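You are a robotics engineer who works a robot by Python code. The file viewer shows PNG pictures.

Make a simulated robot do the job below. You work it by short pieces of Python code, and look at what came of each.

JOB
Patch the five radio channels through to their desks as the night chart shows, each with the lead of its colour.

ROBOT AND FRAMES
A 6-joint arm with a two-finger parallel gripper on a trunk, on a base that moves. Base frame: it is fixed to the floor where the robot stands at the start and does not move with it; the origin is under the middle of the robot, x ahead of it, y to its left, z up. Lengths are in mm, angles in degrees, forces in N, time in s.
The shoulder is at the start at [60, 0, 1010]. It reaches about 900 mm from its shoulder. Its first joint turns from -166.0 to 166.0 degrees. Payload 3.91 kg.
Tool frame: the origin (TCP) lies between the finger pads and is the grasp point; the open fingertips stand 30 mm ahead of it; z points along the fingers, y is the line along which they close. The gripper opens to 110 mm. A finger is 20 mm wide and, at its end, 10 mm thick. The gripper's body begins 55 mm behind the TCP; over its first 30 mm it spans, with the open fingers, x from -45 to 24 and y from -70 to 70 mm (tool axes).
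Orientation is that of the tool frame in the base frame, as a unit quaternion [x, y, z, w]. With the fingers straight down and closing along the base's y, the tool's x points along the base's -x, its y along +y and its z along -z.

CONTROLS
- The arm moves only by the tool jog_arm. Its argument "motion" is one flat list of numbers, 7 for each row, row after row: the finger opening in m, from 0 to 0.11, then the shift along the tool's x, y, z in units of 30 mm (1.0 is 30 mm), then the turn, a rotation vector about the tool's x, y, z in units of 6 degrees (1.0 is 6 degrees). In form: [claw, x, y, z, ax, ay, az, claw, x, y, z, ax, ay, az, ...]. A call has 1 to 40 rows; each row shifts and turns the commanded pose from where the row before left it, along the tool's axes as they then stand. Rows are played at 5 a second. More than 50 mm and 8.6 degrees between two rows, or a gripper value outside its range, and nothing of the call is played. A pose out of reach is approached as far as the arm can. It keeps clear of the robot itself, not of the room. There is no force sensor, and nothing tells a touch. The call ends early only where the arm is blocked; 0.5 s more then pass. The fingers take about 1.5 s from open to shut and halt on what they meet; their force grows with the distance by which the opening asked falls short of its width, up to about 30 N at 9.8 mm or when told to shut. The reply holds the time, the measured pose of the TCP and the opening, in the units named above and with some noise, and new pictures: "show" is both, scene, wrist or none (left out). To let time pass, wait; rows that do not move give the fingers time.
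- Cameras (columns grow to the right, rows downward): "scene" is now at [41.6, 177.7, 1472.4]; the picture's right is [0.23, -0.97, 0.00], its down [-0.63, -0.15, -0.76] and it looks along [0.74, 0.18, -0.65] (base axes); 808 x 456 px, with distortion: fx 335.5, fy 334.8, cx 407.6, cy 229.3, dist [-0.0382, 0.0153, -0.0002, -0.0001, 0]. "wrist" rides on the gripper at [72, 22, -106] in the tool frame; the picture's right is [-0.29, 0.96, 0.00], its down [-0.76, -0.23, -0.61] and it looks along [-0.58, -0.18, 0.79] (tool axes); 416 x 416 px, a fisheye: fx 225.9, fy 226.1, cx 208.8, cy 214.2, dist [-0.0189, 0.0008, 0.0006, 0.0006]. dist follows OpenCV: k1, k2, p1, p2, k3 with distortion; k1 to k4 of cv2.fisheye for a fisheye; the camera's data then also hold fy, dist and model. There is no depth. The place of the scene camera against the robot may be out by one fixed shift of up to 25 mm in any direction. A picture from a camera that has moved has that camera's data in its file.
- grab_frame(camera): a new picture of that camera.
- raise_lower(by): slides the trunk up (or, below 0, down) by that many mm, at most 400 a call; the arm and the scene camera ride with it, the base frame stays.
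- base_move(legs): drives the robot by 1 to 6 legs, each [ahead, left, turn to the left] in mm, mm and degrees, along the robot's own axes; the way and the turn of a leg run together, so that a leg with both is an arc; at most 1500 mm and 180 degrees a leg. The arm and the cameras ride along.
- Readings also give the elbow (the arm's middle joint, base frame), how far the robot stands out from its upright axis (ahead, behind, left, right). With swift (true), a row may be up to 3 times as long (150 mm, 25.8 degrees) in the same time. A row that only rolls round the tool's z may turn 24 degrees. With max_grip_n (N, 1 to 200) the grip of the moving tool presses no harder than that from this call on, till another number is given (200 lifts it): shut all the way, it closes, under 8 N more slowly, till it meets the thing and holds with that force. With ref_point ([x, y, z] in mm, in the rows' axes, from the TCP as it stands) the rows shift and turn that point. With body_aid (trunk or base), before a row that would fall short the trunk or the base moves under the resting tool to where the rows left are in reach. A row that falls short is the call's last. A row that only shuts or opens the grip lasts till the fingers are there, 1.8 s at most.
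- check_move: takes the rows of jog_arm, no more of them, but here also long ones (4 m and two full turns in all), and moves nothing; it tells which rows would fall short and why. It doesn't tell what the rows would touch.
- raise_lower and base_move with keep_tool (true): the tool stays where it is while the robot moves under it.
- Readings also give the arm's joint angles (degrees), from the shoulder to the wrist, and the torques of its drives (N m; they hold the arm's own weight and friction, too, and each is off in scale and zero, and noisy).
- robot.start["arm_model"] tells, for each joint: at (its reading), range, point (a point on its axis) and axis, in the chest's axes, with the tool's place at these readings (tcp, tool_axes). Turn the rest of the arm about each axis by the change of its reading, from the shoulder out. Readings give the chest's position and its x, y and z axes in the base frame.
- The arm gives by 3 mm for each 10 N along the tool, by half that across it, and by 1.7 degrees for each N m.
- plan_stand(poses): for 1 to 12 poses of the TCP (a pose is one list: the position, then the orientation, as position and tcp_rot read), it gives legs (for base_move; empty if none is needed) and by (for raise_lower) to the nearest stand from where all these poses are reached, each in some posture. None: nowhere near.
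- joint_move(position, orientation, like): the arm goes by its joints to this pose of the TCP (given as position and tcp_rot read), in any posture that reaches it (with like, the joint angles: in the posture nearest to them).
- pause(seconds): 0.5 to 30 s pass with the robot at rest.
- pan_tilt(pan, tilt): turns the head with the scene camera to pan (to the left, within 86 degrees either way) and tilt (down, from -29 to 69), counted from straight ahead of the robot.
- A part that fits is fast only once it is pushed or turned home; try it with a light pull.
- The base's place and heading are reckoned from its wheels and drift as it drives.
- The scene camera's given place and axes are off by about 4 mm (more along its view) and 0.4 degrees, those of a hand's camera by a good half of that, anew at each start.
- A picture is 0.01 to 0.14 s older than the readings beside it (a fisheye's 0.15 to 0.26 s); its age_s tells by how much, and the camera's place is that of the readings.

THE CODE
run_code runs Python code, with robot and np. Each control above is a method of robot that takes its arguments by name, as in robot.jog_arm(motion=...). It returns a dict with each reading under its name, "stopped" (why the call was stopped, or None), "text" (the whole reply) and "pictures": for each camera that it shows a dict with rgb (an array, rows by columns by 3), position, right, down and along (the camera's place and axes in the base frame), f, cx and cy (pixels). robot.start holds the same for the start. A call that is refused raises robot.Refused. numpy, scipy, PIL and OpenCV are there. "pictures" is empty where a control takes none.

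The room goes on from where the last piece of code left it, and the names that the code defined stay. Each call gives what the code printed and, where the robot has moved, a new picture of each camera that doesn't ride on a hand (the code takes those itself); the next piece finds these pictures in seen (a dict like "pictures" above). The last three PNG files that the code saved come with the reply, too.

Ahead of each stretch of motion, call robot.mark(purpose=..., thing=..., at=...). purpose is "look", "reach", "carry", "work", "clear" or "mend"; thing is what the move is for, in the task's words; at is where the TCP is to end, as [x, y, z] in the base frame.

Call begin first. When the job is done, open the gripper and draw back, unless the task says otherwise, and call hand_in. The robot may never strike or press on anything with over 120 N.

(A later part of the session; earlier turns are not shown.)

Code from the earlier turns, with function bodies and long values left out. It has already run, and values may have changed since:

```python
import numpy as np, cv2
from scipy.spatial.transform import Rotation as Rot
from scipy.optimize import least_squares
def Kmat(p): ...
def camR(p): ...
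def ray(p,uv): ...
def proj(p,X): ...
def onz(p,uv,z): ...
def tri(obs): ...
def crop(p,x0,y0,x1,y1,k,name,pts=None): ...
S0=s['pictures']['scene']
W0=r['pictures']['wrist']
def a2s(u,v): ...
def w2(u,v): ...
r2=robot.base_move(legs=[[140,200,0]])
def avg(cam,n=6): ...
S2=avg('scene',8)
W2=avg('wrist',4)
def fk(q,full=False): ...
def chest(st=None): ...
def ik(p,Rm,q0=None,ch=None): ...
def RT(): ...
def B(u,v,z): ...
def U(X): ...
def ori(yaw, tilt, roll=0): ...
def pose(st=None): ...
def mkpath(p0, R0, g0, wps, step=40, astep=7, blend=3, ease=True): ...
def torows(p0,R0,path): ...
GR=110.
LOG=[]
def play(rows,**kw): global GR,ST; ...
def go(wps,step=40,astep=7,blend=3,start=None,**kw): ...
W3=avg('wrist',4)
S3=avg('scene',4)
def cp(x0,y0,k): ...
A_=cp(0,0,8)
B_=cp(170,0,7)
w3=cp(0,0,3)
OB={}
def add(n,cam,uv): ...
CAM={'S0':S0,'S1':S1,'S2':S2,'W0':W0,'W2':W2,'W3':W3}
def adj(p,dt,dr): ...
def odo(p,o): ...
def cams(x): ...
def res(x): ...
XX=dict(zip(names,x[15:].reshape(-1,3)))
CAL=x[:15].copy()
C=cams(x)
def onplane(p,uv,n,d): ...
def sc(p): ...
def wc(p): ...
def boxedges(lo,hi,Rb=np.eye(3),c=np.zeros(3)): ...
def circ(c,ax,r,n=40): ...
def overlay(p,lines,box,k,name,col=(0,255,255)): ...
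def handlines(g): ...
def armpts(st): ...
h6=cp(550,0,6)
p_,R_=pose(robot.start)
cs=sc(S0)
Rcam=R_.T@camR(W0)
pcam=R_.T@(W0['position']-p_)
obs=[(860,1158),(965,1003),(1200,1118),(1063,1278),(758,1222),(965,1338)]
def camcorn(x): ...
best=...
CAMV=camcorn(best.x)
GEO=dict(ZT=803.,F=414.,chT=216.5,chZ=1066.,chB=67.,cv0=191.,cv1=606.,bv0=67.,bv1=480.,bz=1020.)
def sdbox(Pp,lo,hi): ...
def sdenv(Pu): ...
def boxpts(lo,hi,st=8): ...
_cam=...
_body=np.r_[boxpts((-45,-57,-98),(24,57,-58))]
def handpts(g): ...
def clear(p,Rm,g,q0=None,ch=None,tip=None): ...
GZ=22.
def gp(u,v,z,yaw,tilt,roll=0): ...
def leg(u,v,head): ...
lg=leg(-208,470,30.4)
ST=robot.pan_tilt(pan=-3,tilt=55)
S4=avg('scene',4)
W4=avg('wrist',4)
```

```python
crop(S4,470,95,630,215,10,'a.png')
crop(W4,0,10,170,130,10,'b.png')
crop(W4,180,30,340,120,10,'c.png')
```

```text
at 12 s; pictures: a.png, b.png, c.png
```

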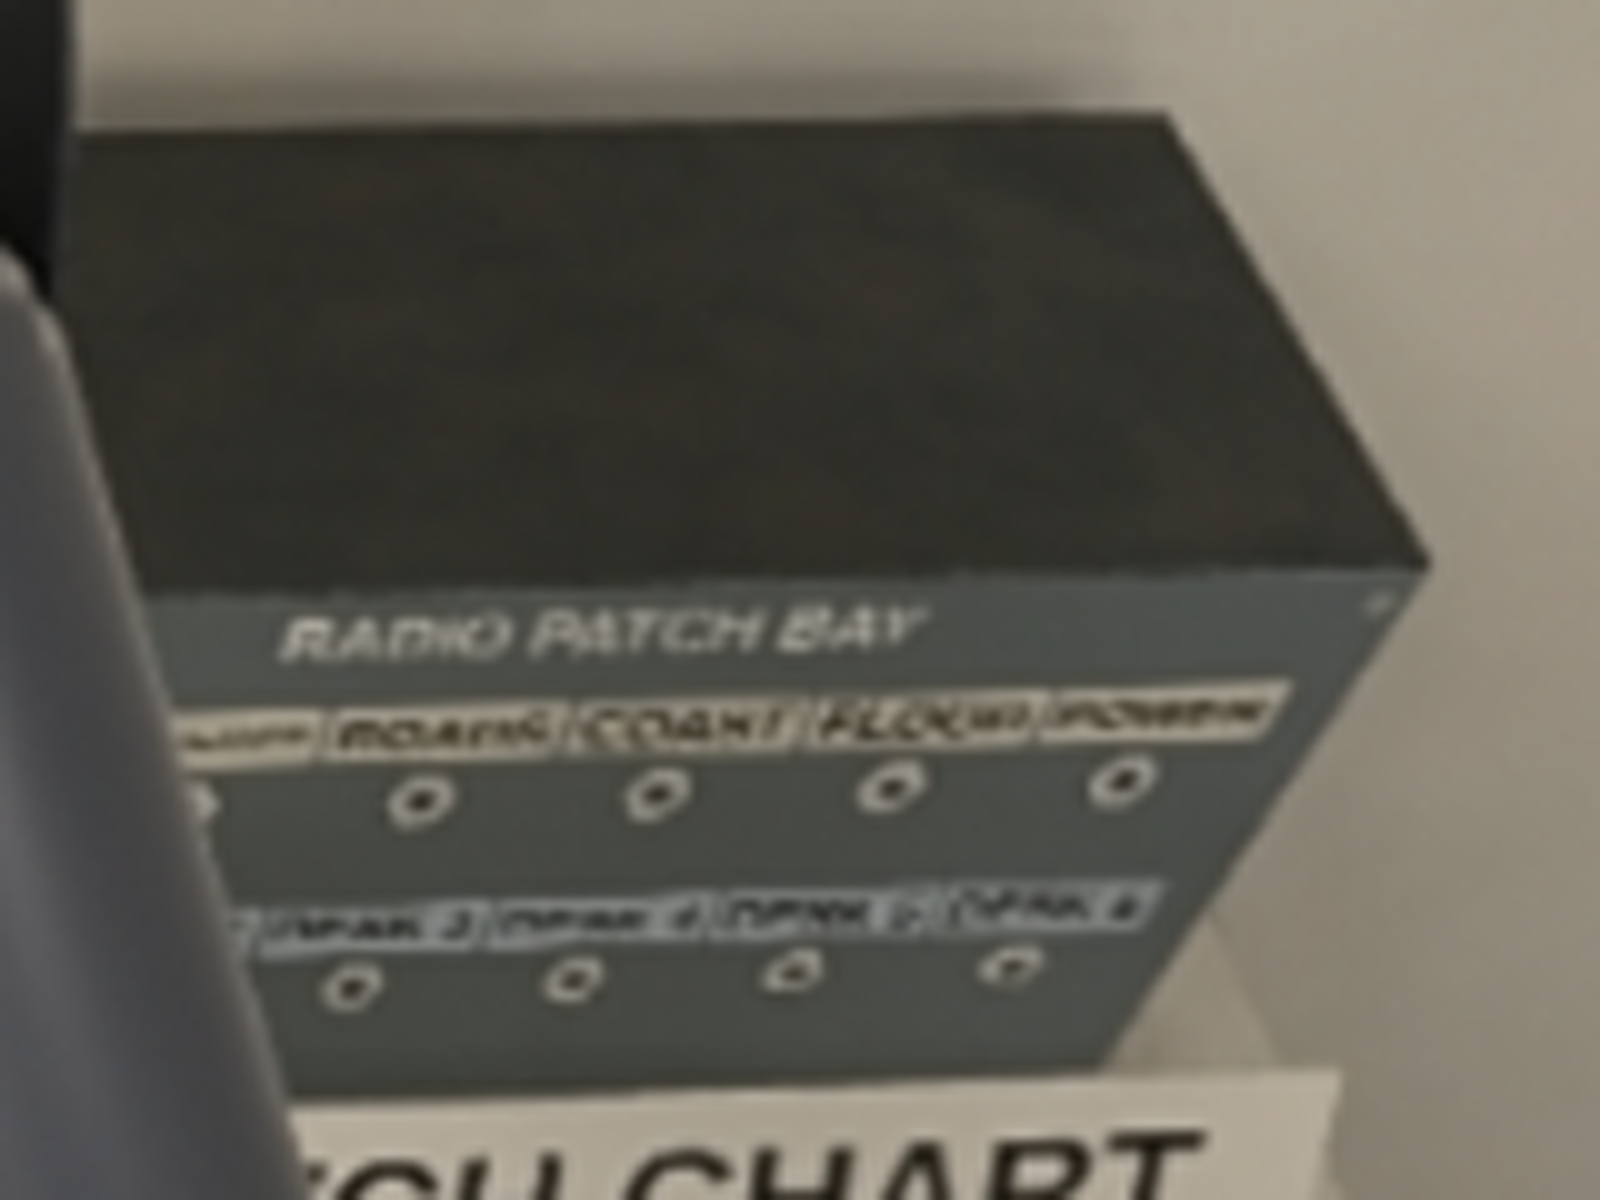

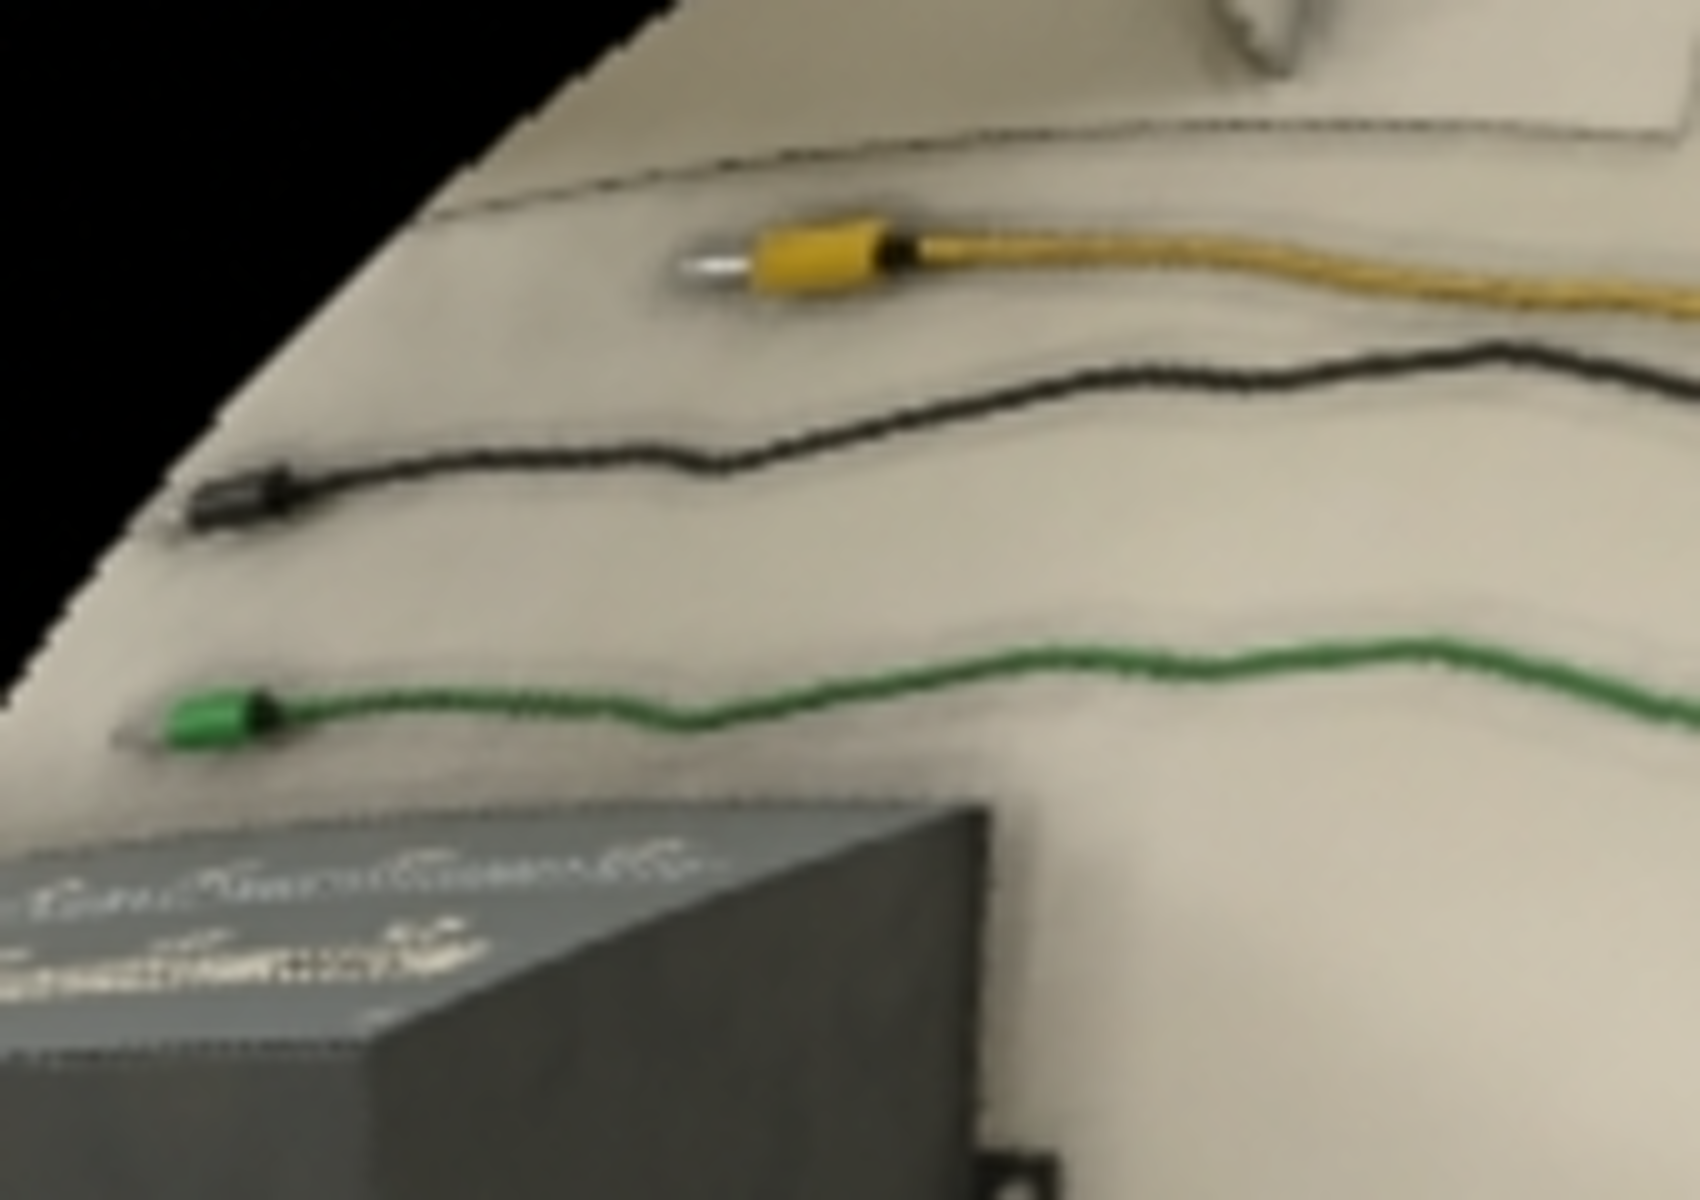

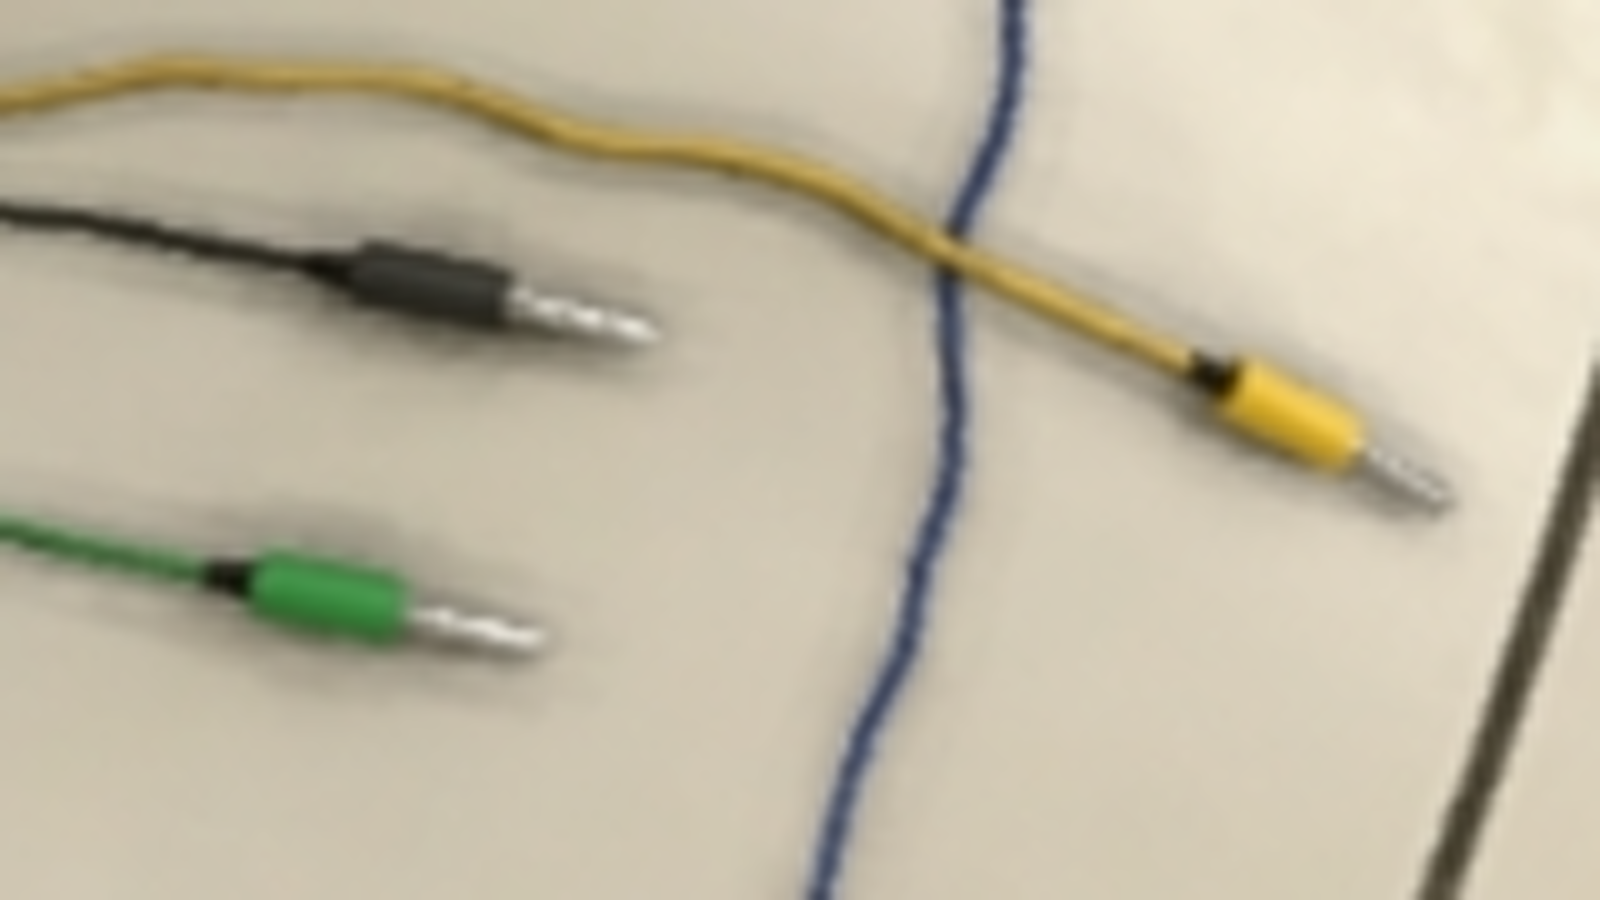

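```python
a_=cp(470,95,10);b_=cp(0,10,10);c_=cp(180,30,10)
CAM['S4']=S4;CAM['W4']=W4
for n,uv in [('ROADS',(421,801)),('COAST',(658,794)),('FLOOD',(891,787)),('POWER',(1124,781)),('D3',(352,987)),('D4',(574,979)),('D5',(794,972)),('D6',(1011,966)),('bayFR',(1433,566)),('bayBackR',(1168,112)),('chTR',(1343,1069))]: add(n,'S4',a_(*uv))
for n,uv in [('chTL',(796,420)),('chBL',(806,655)),('chBR',(1153,636)),('corner',(1329,682)),('redR',(1251,659)),('redL',(844,689)),('blue1',(608,672)),('blue2',(647,363)),('yel',(575,505)),('green',(714,441)),('black',(708,482))]: add(n,'S4',w2(*uv))
for n,uv in [('yelR',(818,258)),('blackR',(240,502)),('greenR',(218,720)),('bayBL',(990,803)),('bayFL',(374,1041)),('plateL',(1682,138)),('gusL',(1282,76))]: add(n,'W4',b_(*uv))
for n,uv in [('green',(329,597)),('black',(431,285)),('yel',(1291,416))]: add(n,'W4',c_(*uv))
add('bayBackL','W4',w3(160,654))
for n,uv in [('yelR',B_(231,438)),('blackR',A_(1040,886)),('greenR',A_(1105,1080)),('plateL',B_(820,217)),('gusL',B_(533,232))]: add(n,'W3',uv)
STAGE={'S0':0,'S1':0,'W0':0,'S2':1,'W2':1,'W3':1}
HEAD={0:0.,1:0.3,2:30.4}
PLUGS0=['redL','redR','blue1','blue2','yel','green','black','yelR','blackR','greenR']
UP=['FIRE','AMB','ROADS','COAST','FLOOD','POWER'];LO=['D1','D2','D3','D4','D5','D6']
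def bundle(verbose=True):
    global CAL,XX,C
    names=[n for n in OB if len(OB[n])>1];ck=list(CAM);nc=len(ck);N0=18+6*nc
    def cams(x):
        out={}
        for i,k in enumerate(ck):
            p=CAM[k];sg=STAGE.get(k,2);e=x[18+6*i:24+6*i]
            if k[0]=='S': q=adj(p,Rot.from_euler('z',HEAD[sg],degrees=True).apply(x[0:3])+e[:3],x[3:6]+e[3:])
            else: q=adj(p,camR(p)@x[6:9]+e[:3],x[9:12]+e[3:])
            if sg<2: q=odo(q,x[12+3*sg:15+3*sg])
            out[k]=q
        return out
    byc={k:[(i,uv) for i,n in enumerate(names) for kk,uv in OB[n] if kk==k] for k in ck}
    byc={k:(np.array([i for i,_ in l]),np.array([uv for _,uv in l])) for k,l in byc.items() if l}
    def res(x):
        c=cams(x);X=x[N0:].reshape(-1,3);r=[]
        for k,(ii,uv) in byc.items(): r+=list(((proj(c[k],X[ii])-uv)/0.4).ravel())
        r+=list(x[0:3]/15)+list(x[3:6]/0.4)+list(x[6:9]/2)+list(x[9:12]/0.25)+list(x[12:18]/[8,8,.8,8,8,.8])
        r+=list((x[18:N0].reshape(-1,6)/[.5,.5,.5,.1,.1,.1]).ravel())
        X_=dict(zip(names,X))
        for grp,sg in ((PLUGS0,.5),(UP,.2),(LO,.2),(('bayFL','bayFR','bayBackL','bayBackR'),.5),(('chTL','chTR'),.5)):
            zs=np.array([X_[n][2] for n in grp]);r+=list((zs-zs.mean())/sg)
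        for a,b in zip(UP,LO): r+=list((X_[a][:2]-X_[b][:2])/0.2)
        for row in(UP,LO):
            for i in range(1,5): r+=list((X_[row[i-1]]+X_[row[i+1]]-2*X_[row[i]])[:2]/0.2)
        return np.array(r)
    x0=np.r_[CAL[:12],np.zeros(N0-12),np.concatenate([XX[n] if n in XX else tri([(CAM[k],uv) for k,uv in OB[n]])[0] for n in names])]
    sol=least_squares(res,x0,loss='soft_l1',max_nfev=30);x=sol.x
    CAL=x[:18].copy();XX=dict(zip(names,x[N0:].reshape(-1,3)));C=cams(x)
    cov=np.linalg.inv(sol.jac.T@sol.jac);sd=np.sqrt(np.diag(cov))
    print(CAL,'rms',np.sqrt(np.mean(sol.fun**2)));print(sd[:18])
    if verbose:
        for i,n in enumerate(names): print(n,U(XX[n]),sd[N0+3*i:N0+3*i+3])
    return sol
def sc(p): return adj(p,Rot.from_euler('z',30.4,degrees=True).apply(CAL[0:3]),CAL[3:6])
sol=bundle()
for W,st in((W0,robot.start),(W2,r2),(W3,LOG[0]),(W4,ST)):
    p_,R_=pose(st);print(R_.T@(W['position']-p_),Rot.from_matrix(Rcam.T@R_.T@camR(W)).as_rotvec(degrees=True))
```

```text
[-11.01  -9.95  -3.8   -0.22   0.11  -0.48   0.37   1.33   0.81   0.11  -0.04   0.2    7.88   2.03   0.48   5.16  -2.05   0.17] rms 0.5668476524198879
[2.74 2.81 2.91 0.14 0.19 0.18 1.92 2.43 2.17 0.17 0.15 0.19 2.31 2.45 0.14 1.81 2.1  0.13]
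chTL [ 218.26  607.51 1064.95] [2.45 2.41 2.69]
chTR [ 222.64  190.67 1065.04] [3.4  3.06 2.63]
chBL [ 68.85 605.35 810.42] [2.65 2.41 3.8 ]
chBR [ 70.15 192.37 813.82] [3.91 3.04 3.95]
bayBackL [ 603.94  482.71 1017.75] [3.56 2.93 2.74]
bayBackR [ 606.27   68.73 1017.79] [4.98 3.82 2.75]
bayFR [ 420.42   67.29 1017.97] [4.21 3.56 2.74]
bayFL [ 417.87  481.87 1017.72] [2.87 2.61 2.69]
FIRE [416.48 432.72 946.01] [3.08 2.72 2.86]
POWER [417.79 115.87 946.01] [4.09 3.37 2.86]
corner [  6.19  -2.98 806.13] [5.01 3.9  4.66]
redR [ 38.96  80.34 809.53] [4.07 3.34 3.09]
yel [284.22 907.63 809.66] [2.36 2.45 3.09]
blue2 [539.62 836.77 809.73] [2.93 2.88 3.09]
green [384.25 726.07 809.57] [2.64 2.43 3.08]
black [315.13 731.13 809.59] [2.52 2.33 3.07]
AMB [416.73 369.34 946.02] [3.24 2.81 2.87]
ROADS [416.99 305.96 946.03] [3.43 2.92 2.86]
COAST [417.24 242.59 946.02] [3.63 3.05 2.86]
FLOOD [417.51 179.23 946.01] [3.85 3.2  2.86]
D1 [416.51 432.69 871.6 ] [3.08 2.72 3.07]
D2 [416.75 369.34 871.61] [3.24 2.81 3.07]
D3 [416.98 305.98 871.58] [3.43 2.92 3.06]
D4 [417.23 242.6  871.59] [3.64 3.05 3.06]
D5 [417.5  179.22 871.6 ] [3.86 3.2  3.06]
D6 [417.77 115.84 871.61] [4.09 3.37 3.07]
bayBL [416.47 481.26 805.13] [3.23 2.72 3.83]
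redL [ 26.96 564.23 809.66] [2.62 2.41 3.1 ]
blue1 [ 57.39 834.83 809.68] [2.25 2.41 3.1 ]
yelR [287.59 423.82 809.74] [3.1 2.7 3.1]
blackR [328.48 247.74 809.7 ] [3.69 3.12 3.1 ]
greenR [386.32 241.99 809.68] [3.83 3.18 3.1 ]
plateL [258.01 609.36 802.11] [2.7  2.38 3.76]
gusL [248.74 524.   805.06] [2.83 2.49 3.72]
[  71.8   24.2 -107.2] [0. 0. 0.]
[  71.59   23.67 -108.19] [ 0.08  0.08 -0.02]
[  72.54   22.37 -106.15] [-0.05  0.04 -0.02]
[  72.13   22.25 -108.54] [0.13 0.07 0.02]
at 12 s; pictures: none, as the robot has not moved
```

```python
GEO.update(ZT=802.,F=418.,chT=220.5,chZ=1065.,chB=69.5,cv0=191.,cv1=607.,bv0=67.,bv1=482.,bz=1018.)
a=U(onz(C['W4'],c_(205,572),809.6));b=U(onz(C['W4'],c_(549,640),809.6));yw=np.degrees(np.arctan2(*(b-a)[[1,0]]));print(a,b,yw)
def checkpath(wps,step=40,astep=7,blend=3,tip=None,start=None,show=False):
    p0,R0=start or pose();path=mkpath(p0,R0,GR,wps,step,astep,blend);q=ST['joint angles'];worst={};qs=[q]
    for i,(p,Rm,g) in enumerate(path):
        q,e,o=clear(p,Rm,max(g,15),q,tip=tip);qs.append(q)
        if e>0.5: print('unreach',i,e)
        if show: print(i,U(p),q.round(0),o[:2])
        for d,n in o:
            if d<worst.get(n,(1e9,))[0]: worst[n]=(d,i)
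    qs=np.array(qs)
    print('rows',len(path),'clear',sorted([(v,k) for k,v in worst.items()])[:5]);print('qmin',qs.min(0).round(0),'qmax',qs.max(0).round(0),'dq',np.abs(np.diff(qs,axis=0)).max(0).round(0))
GZ=25.
p,Rm=gp(384,724,809.6+55,yw,20)
wp=[(p,Rm,36)]
checkpath(wp)
```

```text
[384.47 700.88 809.6 ] [382.99 771.02 809.6 ] 91.21100967505889
rows 13 clear [((57.5, 12), 'fore2/gus'), ((68.5, 12), 'fore/gus'), ((84.8, 12), 'fore/chart'), ((98.3, 7), 'cam/chart'), ((113.5, 12), 'cam/bay')]
qmin [-24.  53.   0.  31.   0.  47. -91.] qmax [-18.  67.   0.  64.  27.  94.  -5.] dq [ 1.  3.  0.  6.  4.  7. 10.]
at 12 s; pictures: none, as the robot has not moved
```

```python
robot.mark(purpose='reach',thing='green lead, its plug on the left',at=list(gp(384,724,809.6,yw,20)[0]))
go(wp)
W5=avg('wrist',4);S5=avg('scene',4);ST5=ST
crop(W5,0,0,416,416,3,'w.png');crop(W5,150,60,290,220,9,'a.png')
crop(S5,250,60,450,260,7,'b.png')
```

```text
t 15.0 U [382.95 716.76 888.8 ] err [-1.23  1.31  0.71] rot err [0.08 0.04 0.09] gap 36.7 q [-18.5, 66.2, 0.0, 64.1, 26.6, 46.6, -90.4] chest [234.6, 223.1, 1150.3]
at 15 s; pictures: scene, w.png, a.png, b.png
```

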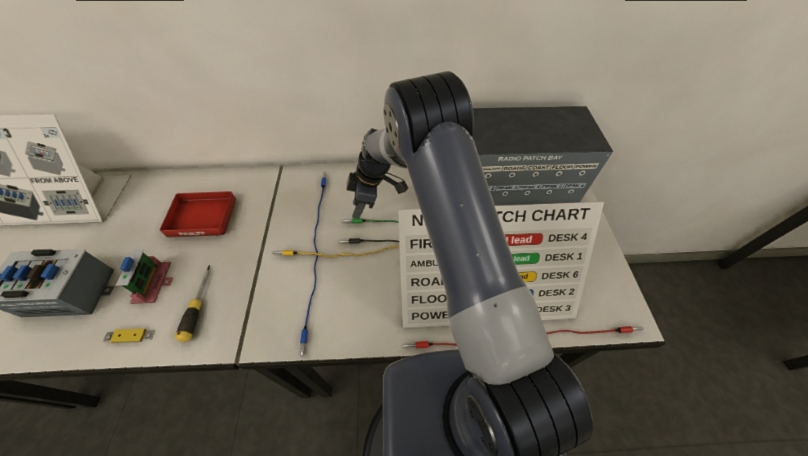

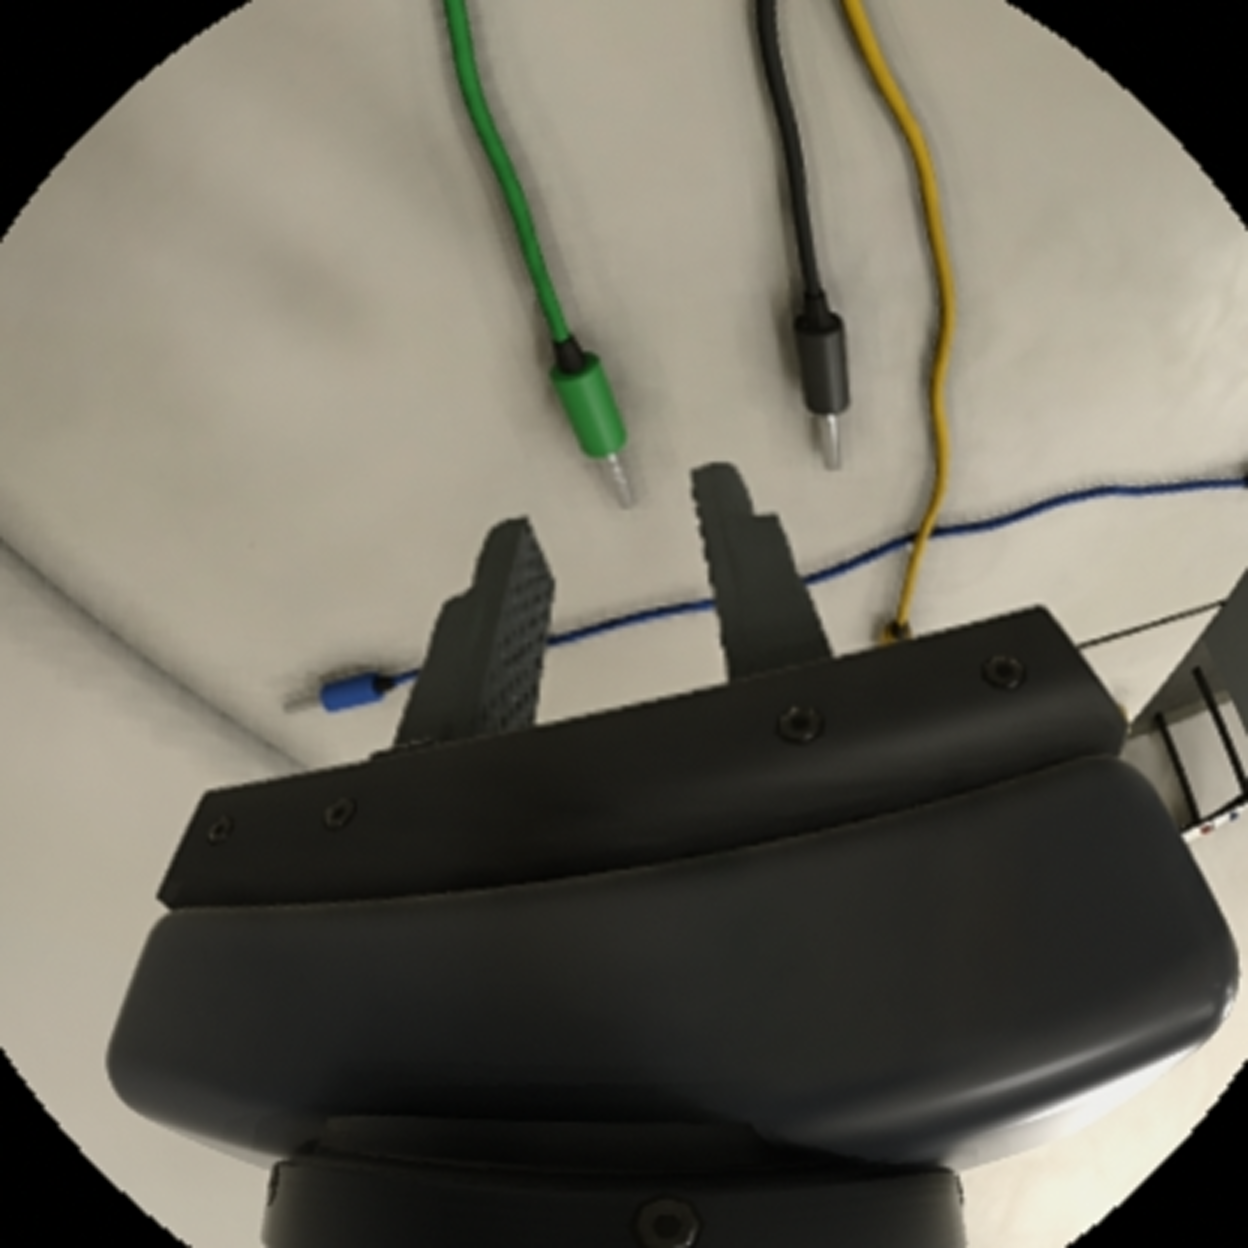

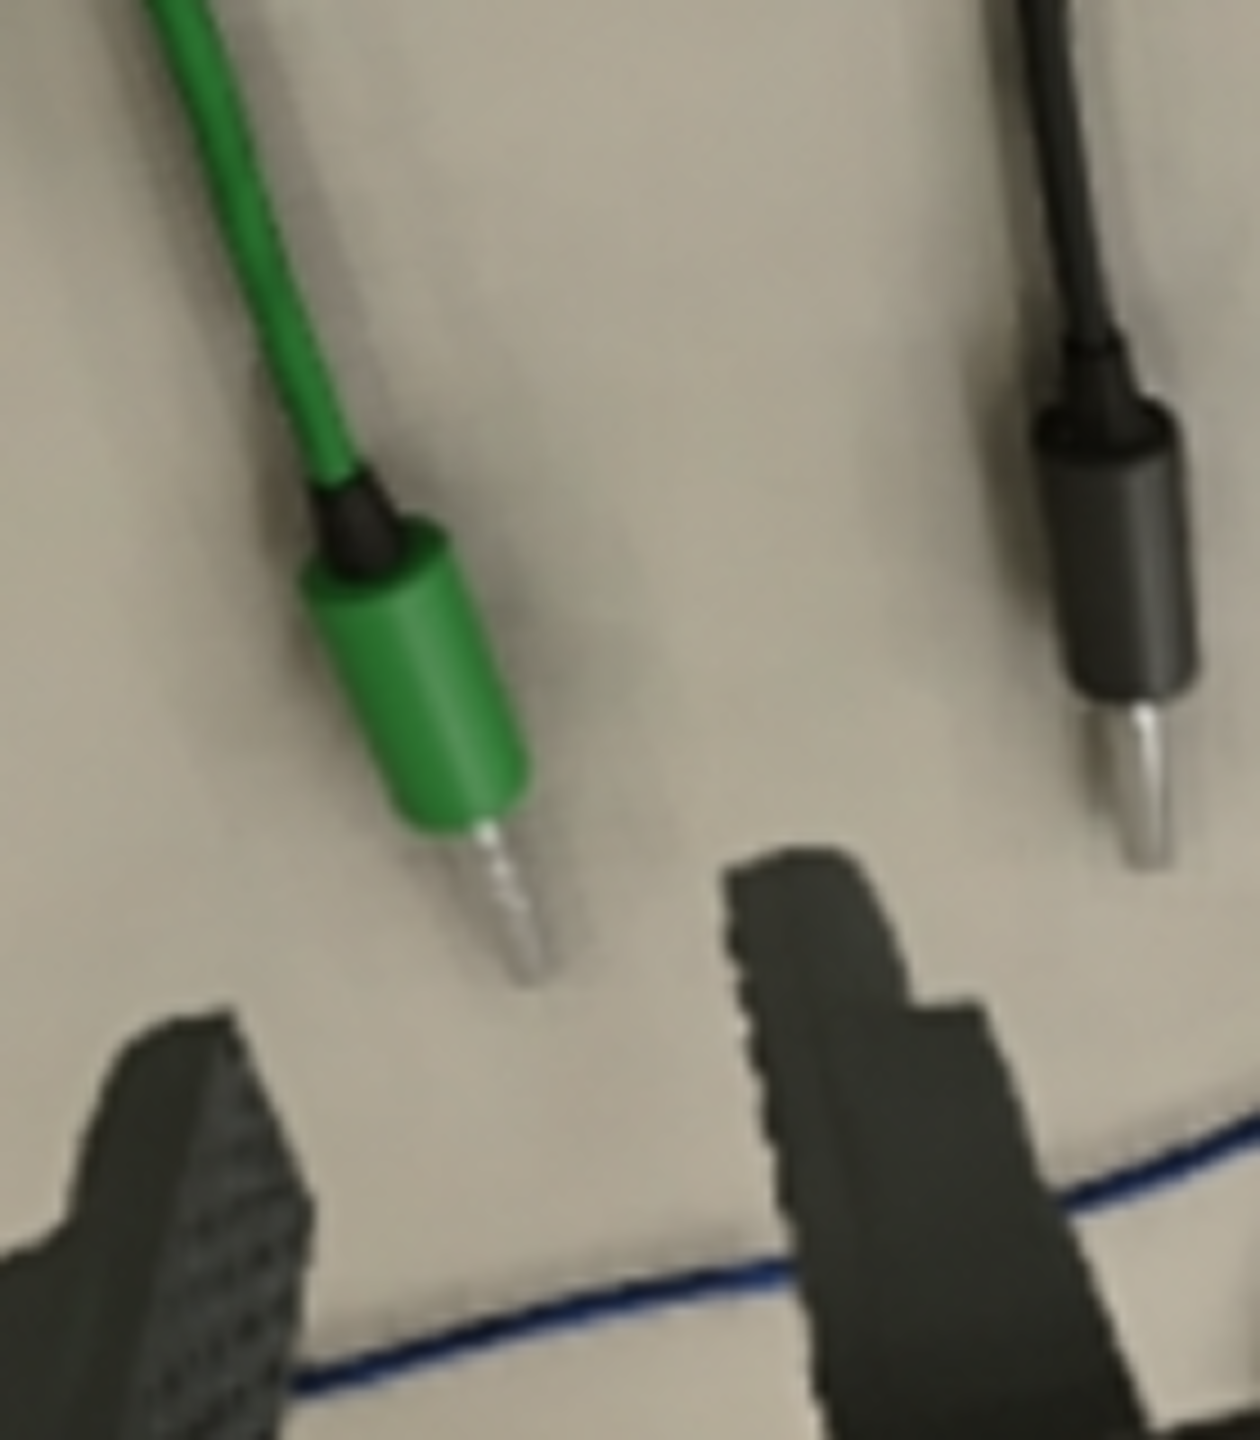

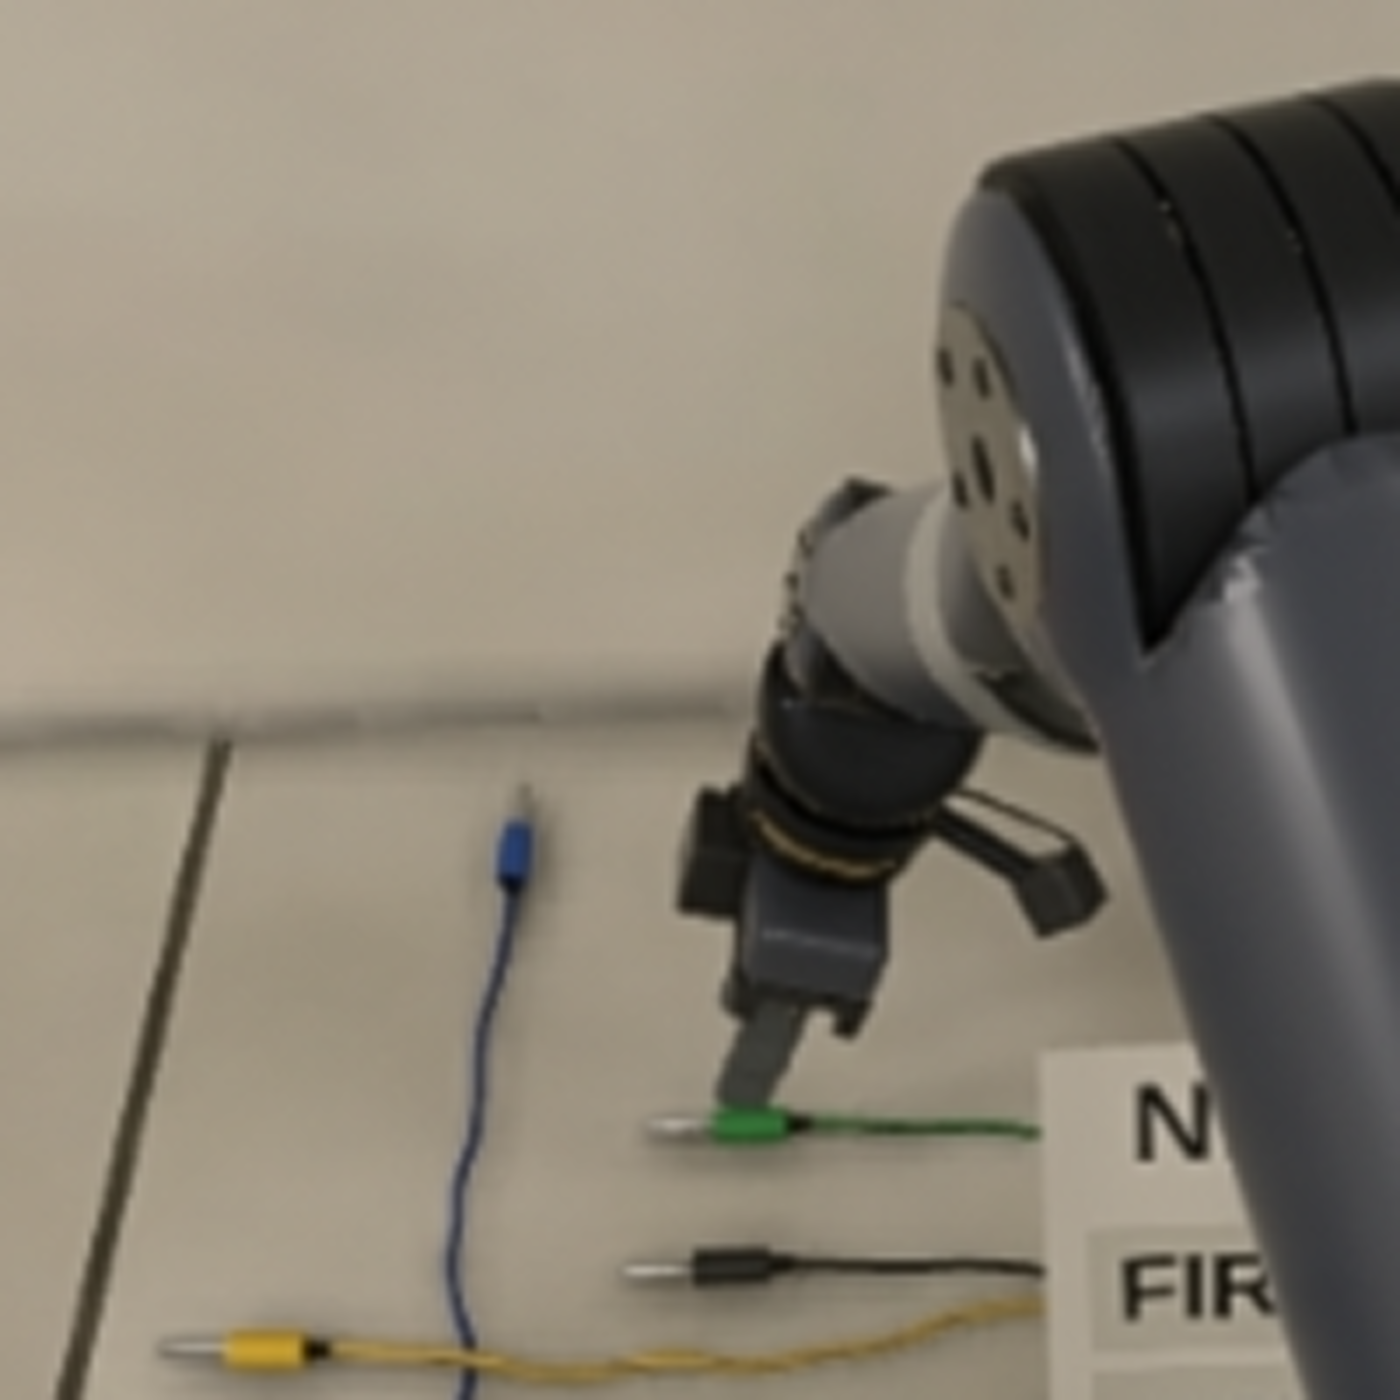

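```python
print(S2['position'],S3['position'],S4['position'],S5['position'],S4['along'],S5['along'])
p_,R_=pose();print(R_.T@(W5['position']-p_),Rot.from_matrix(Rcam.T@R_.T@camR(W5)).as_rotvec(degrees=True))
print(robot.grab_frame(camera='wrist').keys())
Wf=dict(W5);Wf['position']=np.array([72.,23,-107.4]);Wf['right'],Wf['down'],Wf['along']=Rcam.T
def fl(g): return boxedges((-10,g/2,-30),(10,g/2+10,30))+boxedges((-10,-g/2-10,-30),(10,-g/2,30))
overlay(Wf,fl(36.7),(150,130,270,230),12,'a.png')
Wf['rgb']=W2['rgb'];overlay(Wf,fl(110),(90,130,330,250),7,'b.png')
```

```text
[ 181.4  380.3 1612.2] [ 182.9  381.1 1612. ] [ 182.9  364.8 1587.9] [ 183.   364.6 1587.9] [ 0.51  0.26 -0.82] [ 0.51  0.26 -0.82]
[  71.5    20.31 -107.38] [ 0.08  0.03 -0.05]
dict_keys(['stopped', 'text', 'taken', 'pictures'])
at 15 s; pictures: a.png, b.png
```

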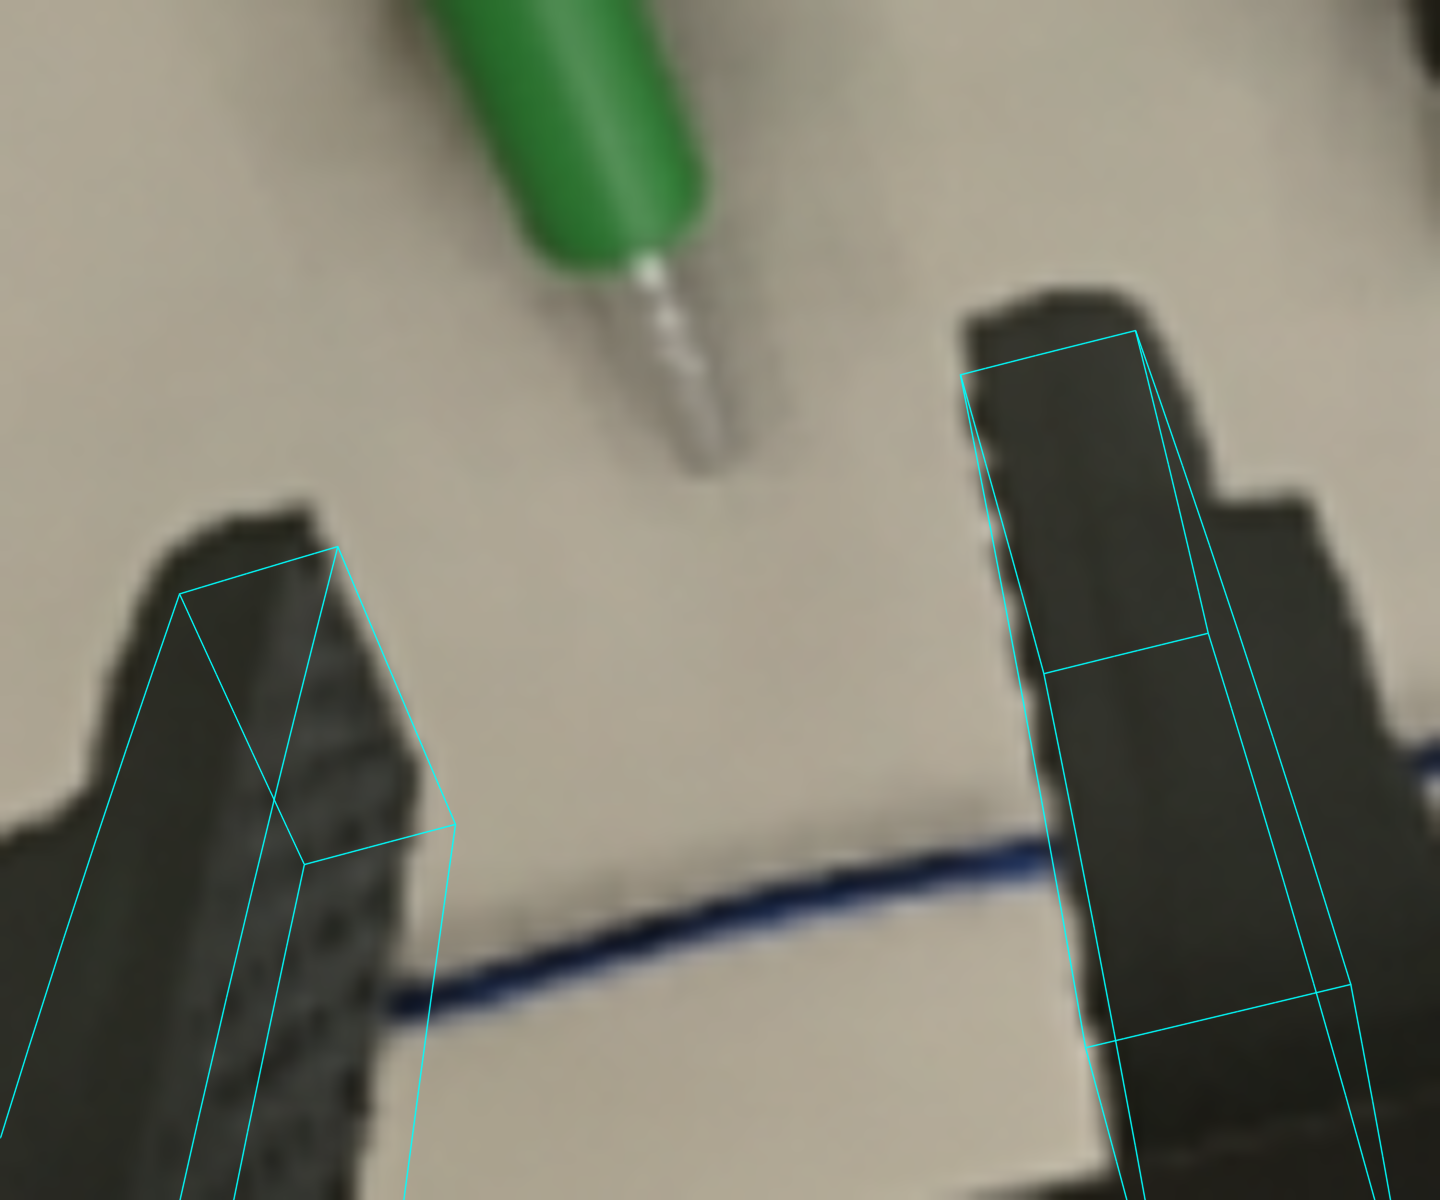

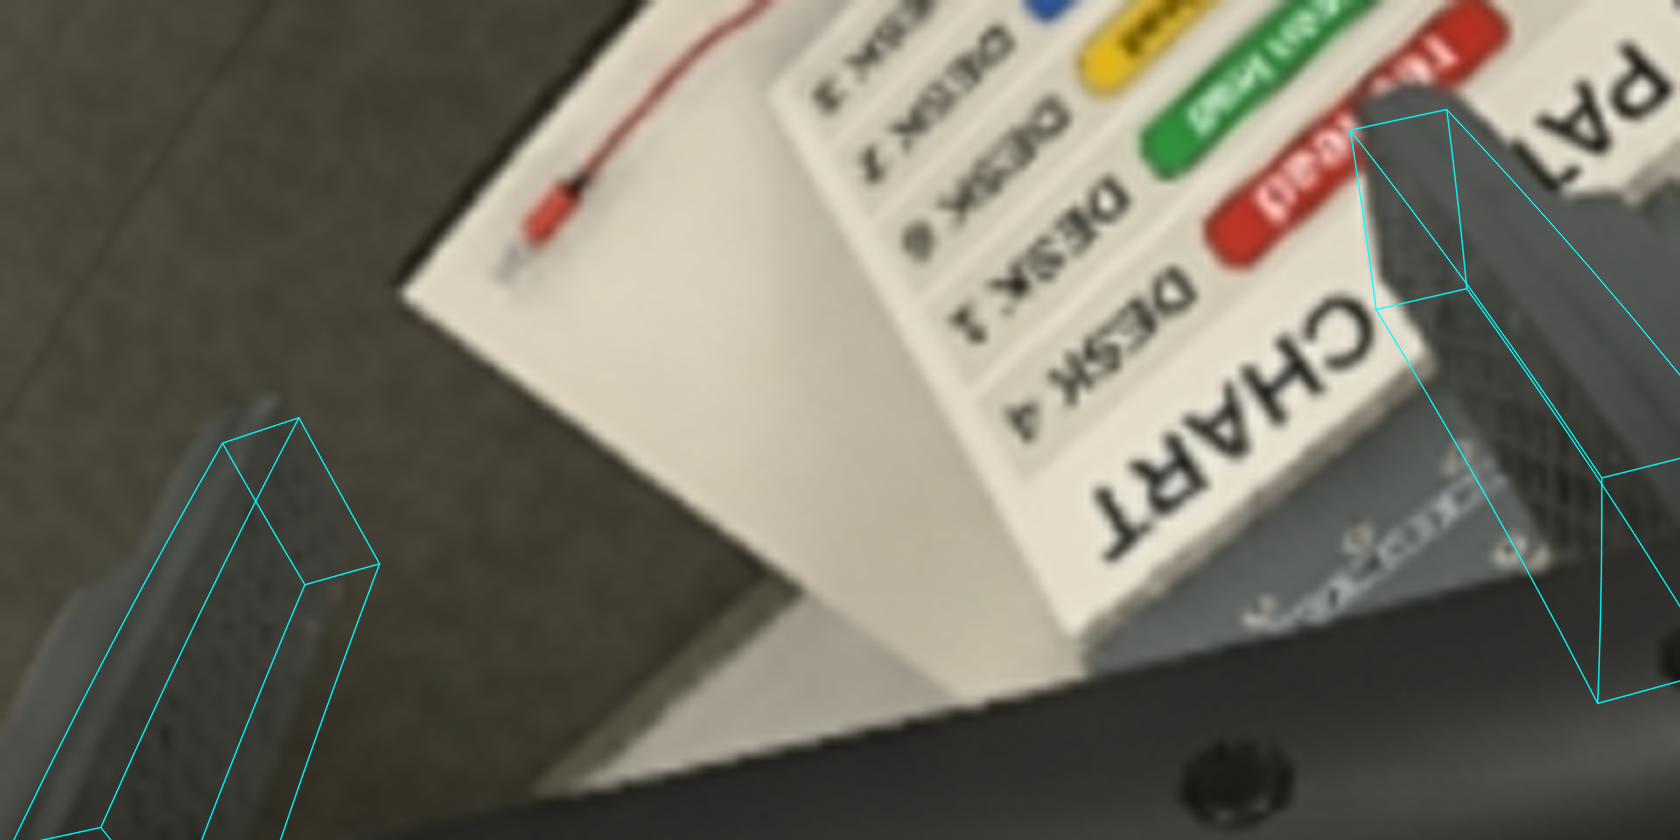

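```python
for W,st in((W0,robot.start),(W2,r2),(W3,LOG[0]),(W5,ST5)):
    c,Rc=chest(st);pf,Rf=fk(st['joint angles']);pf=Rc@pf+c;Rf=Rc@Rf
    Rw=camR(W)@Rcam.T
    print('read-fk',np.array(st['position'])-pf,'cam in fk tool',Rf.T@(W['position']-pf))
f12=cp(150,130,12);f7=cp(90,130,7);g9=cp(150,60,9)
FING=[((10,-1),36.7,f12(309,497)),((-10,-1),36.7,f12(421,770)),((10,1),36.7,f12(960,320)),((10,-1),110,f7(275,395)),((10,1),110,f7(1358,96))]
def fres(x):
    q=adj(Wf,Rcam@x[:3],x[3:6]);r=[]
    for (xx,sg),g,uv in FING: r+=list((proj(q,np.array([np.sign(xx)*(10+x[6]),sg*(g/2+x[7]),30+x[8]]))-uv)/0.4)
    return np.r_[r,x[:3]/2,x[3:6]/0.25,x[6]/.5,x[7]/1,x[8]/.5]
s_=least_squares(fres,np.zeros(9));print(s_.x,Rcam@s_.x[:3],s_.fun,np.sqrt(np.diag(np.linalg.inv(s_.jac.T@s_.jac))))
CAM['W5']=W5
add('green','W5',g9(422,680));add('black','W5',g9(1120,555));add('blue2','W5',w3(350,693))
```

```text
read-fk [-0.06 -1.09 -0.1 ] cam in fk tool [  71.85   23.11 -107.1 ]
read-fk [-0.22 -1.8   0.03] cam in fk tool [  72.     22.19 -108.03]
read-fk [-0.02 -0.21 -0.34] cam in fk tool [  72.29   22.25 -106.05]
read-fk [-0.26 -0.63 -2.39] cam in fk tool [  72.76   20.85 -105.22]
[ 0.72  2.29  3.5  -0.13  0.09 -0.03 -0.47  0.56 -0.09] [-3.99 -0.46  1.39] [-0.5   0.58  0.23  0.41  0.14 -0.44  0.6  -0.46 -0.34  0.09  0.36  1.15  1.75 -0.53  0.34 -0.12 -0.93  0.56 -0.17] [0.64 0.7  1.   0.24 0.22 0.16 0.18 0.24 0.49]
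at 15 s; pictures: none, as the robot has not moved
```

```python
PCAM=np.array([72.,22.4,-106.7]);Wf['position']=PCAM
def bundle(verbose=True):
    global CAL,XX,C,FX
    names=[n for n in OB if len(OB[n])>1];ck=list(CAM);nc=len(ck);N0=21+6*nc
    def cams(x):
        out={}
        for i,k in enumerate(ck):
            p=CAM[k];sg=STAGE.get(k,2);e=x[21+6*i:27+6*i]
            if k[0]=='S': q=adj(p,Rot.from_euler('z',HEAD[sg],degrees=True).apply(x[0:3])+e[:3],x[3:6]+e[3:])
            else: q=adj(p,camR(p)@x[6:9]+e[:3],x[9:12]+e[3:])
            if sg<2: q=odo(q,x[12+3*sg:15+3*sg])
            out[k]=q
        return out
    byc={k:[(i,uv) for i,n in enumerate(names) for kk,uv in OB[n] if kk==k] for k in ck}
    byc={k:(np.array([i for i,_ in l]),np.array([uv for _,uv in l])) for k,l in byc.items() if l}
    def res(x):
        c=cams(x);X=x[N0:].reshape(-1,3);r=[]
        for k,(ii,uv) in byc.items(): r+=list(((proj(c[k],X[ii])-uv)/0.4).ravel())
        r+=list(x[0:3]/15)+list(x[3:6]/0.4)+list(x[6:9]/2.2)+list(x[9:12]/0.25)+list(x[12:18]/[8,8,.8,8,8,.8])+list(x[18:21]/[.5,1,.8])
        r+=list((x[21:N0].reshape(-1,6)/[.7,.7,.7,.1,.1,.1]).ravel())
        q=adj(Wf,Rcam@x[6:9],x[9:12])
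        for (xx,sg),g,uv in FING: r+=list((proj(q,np.array([np.sign(xx)*(10+x[18]),sg*(g/2+x[19]),30+x[20]]))-uv)/0.5)
        X_=dict(zip(names,X))
        for grp,sg in ((PLUGS0,.5),(UP,.2),(LO,.2),(('bayFL','bayFR','bayBackL','bayBackR'),.5),(('chTL','chTR'),.5)):
            zs=np.array([X_[n][2] for n in grp]);r+=list((zs-zs.mean())/sg)
        for a,b in zip(UP,LO): r+=list((X_[a][:2]-X_[b][:2])/0.2)
        for row in(UP,LO):
            for i in range(1,5): r+=list((X_[row[i-1]]+X_[row[i+1]]-2*X_[row[i]])[:2]/0.2)
        return np.array(r)
    x0=np.r_[CAL[:18],np.zeros(N0-18),np.concatenate([XX[n] if n in XX else tri([(CAM[k],uv) for k,uv in OB[n]])[0] for n in names])]
    sol=least_squares(res,x0,loss='soft_l1',max_nfev=30);x=sol.x
    CAL=x[:18].copy();FX=x[18:21];XX=dict(zip(names,x[N0:].reshape(-1,3)));C=cams(x)
    cov=np.linalg.inv(sol.jac.T@sol.jac);sd=np.sqrt(np.diag(cov))
    print(CAL,FX,'rms',np.sqrt(np.mean(sol.fun**2)));print(sd[:21],'cam in tool',PCAM+Rcam@CAL[6:9])
    for i,n in enumerate(names):
        if verbose is True or n in verbose: print(n,U(XX[n]),sd[N0+3*i:N0+3*i+3])
    return sol
sol=bundle(['green','black','chTL','chTR','FIRE','POWER','D1','D6','bayFL','bayFR','plateL','bayBL'])
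from scipy.ndimage import map_coordinates,gaussian_filter
from scipy.spatial import ConvexHull
def axis_of(yaw,pitch): return RT()@np.array([np.cos(np.radians(yaw))*np.cos(np.radians(pitch)),np.sin(np.radians(yaw))*np.cos(np.radians(pitch)),np.sin(np.radians(pitch))])
HL,HR,PL,PR=32.,7.5,29.,3.2
def pluglines(c,ax):
    return [circ(c+ax*d,ax,r_) for d,r_ in((-HL/2,HR),(HL/2,HR),(HL/2,PR),(HL/2+PL,PR))]
overlay(C['W5'],pluglines(XX['green'],axis_of(yw,0))+pluglines(XX['black'],axis_of(88,0)),(170,90,300,180),12,'a.png')
```

```text
[-8.87 -9.45 -3.67 -0.19 -0.01 -0.63  1.24  3.08  2.52 -0.01  0.1   0.06  7.63  3.14  0.48  4.89  0.03  0.19] [-0.49  0.6  -0.29] rms 0.586109907898304
[2.25 2.22 2.1  0.14 0.17 0.14 0.37 0.66 1.38 0.14 0.13 0.13 2.12 2.37 0.13 1.6  1.98 0.12 0.24 0.3  0.86] cam in tool [  67.84   22.43 -106.57]
chTL [ 221.63  609.77 1064.33] [1.27 1.47 1.81]
chTR [ 227.55  192.26 1064.44] [1.77 1.95 1.74]
bayFR [ 426.12   69.33 1017.64] [2.27 2.3  1.89]
bayFL [ 421.92  484.59 1017.38] [1.18 1.36 1.81]
FIRE [421.19 435.32 945.09] [1.24 1.49 1.97]
POWER [423.71 117.64 945.09] [2.01 2.09 1.97]
green [388.2  729.21 807.79] [0.79 1.31 1.77]
black [319.38 734.06 807.59] [0.95 1.27 1.72]
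D1 [421.21 435.29 870.59] [1.24 1.49 2.22]
D6 [423.7  117.62 870.61] [2.01 2.1  2.22]
bayBL [421.29 483.81 803.75] [1.43 1.56 2.98]
plateL [262.11 611.59 800.65] [1.21 1.38 2.8 ]
at 15 s; pictures: a.png
```

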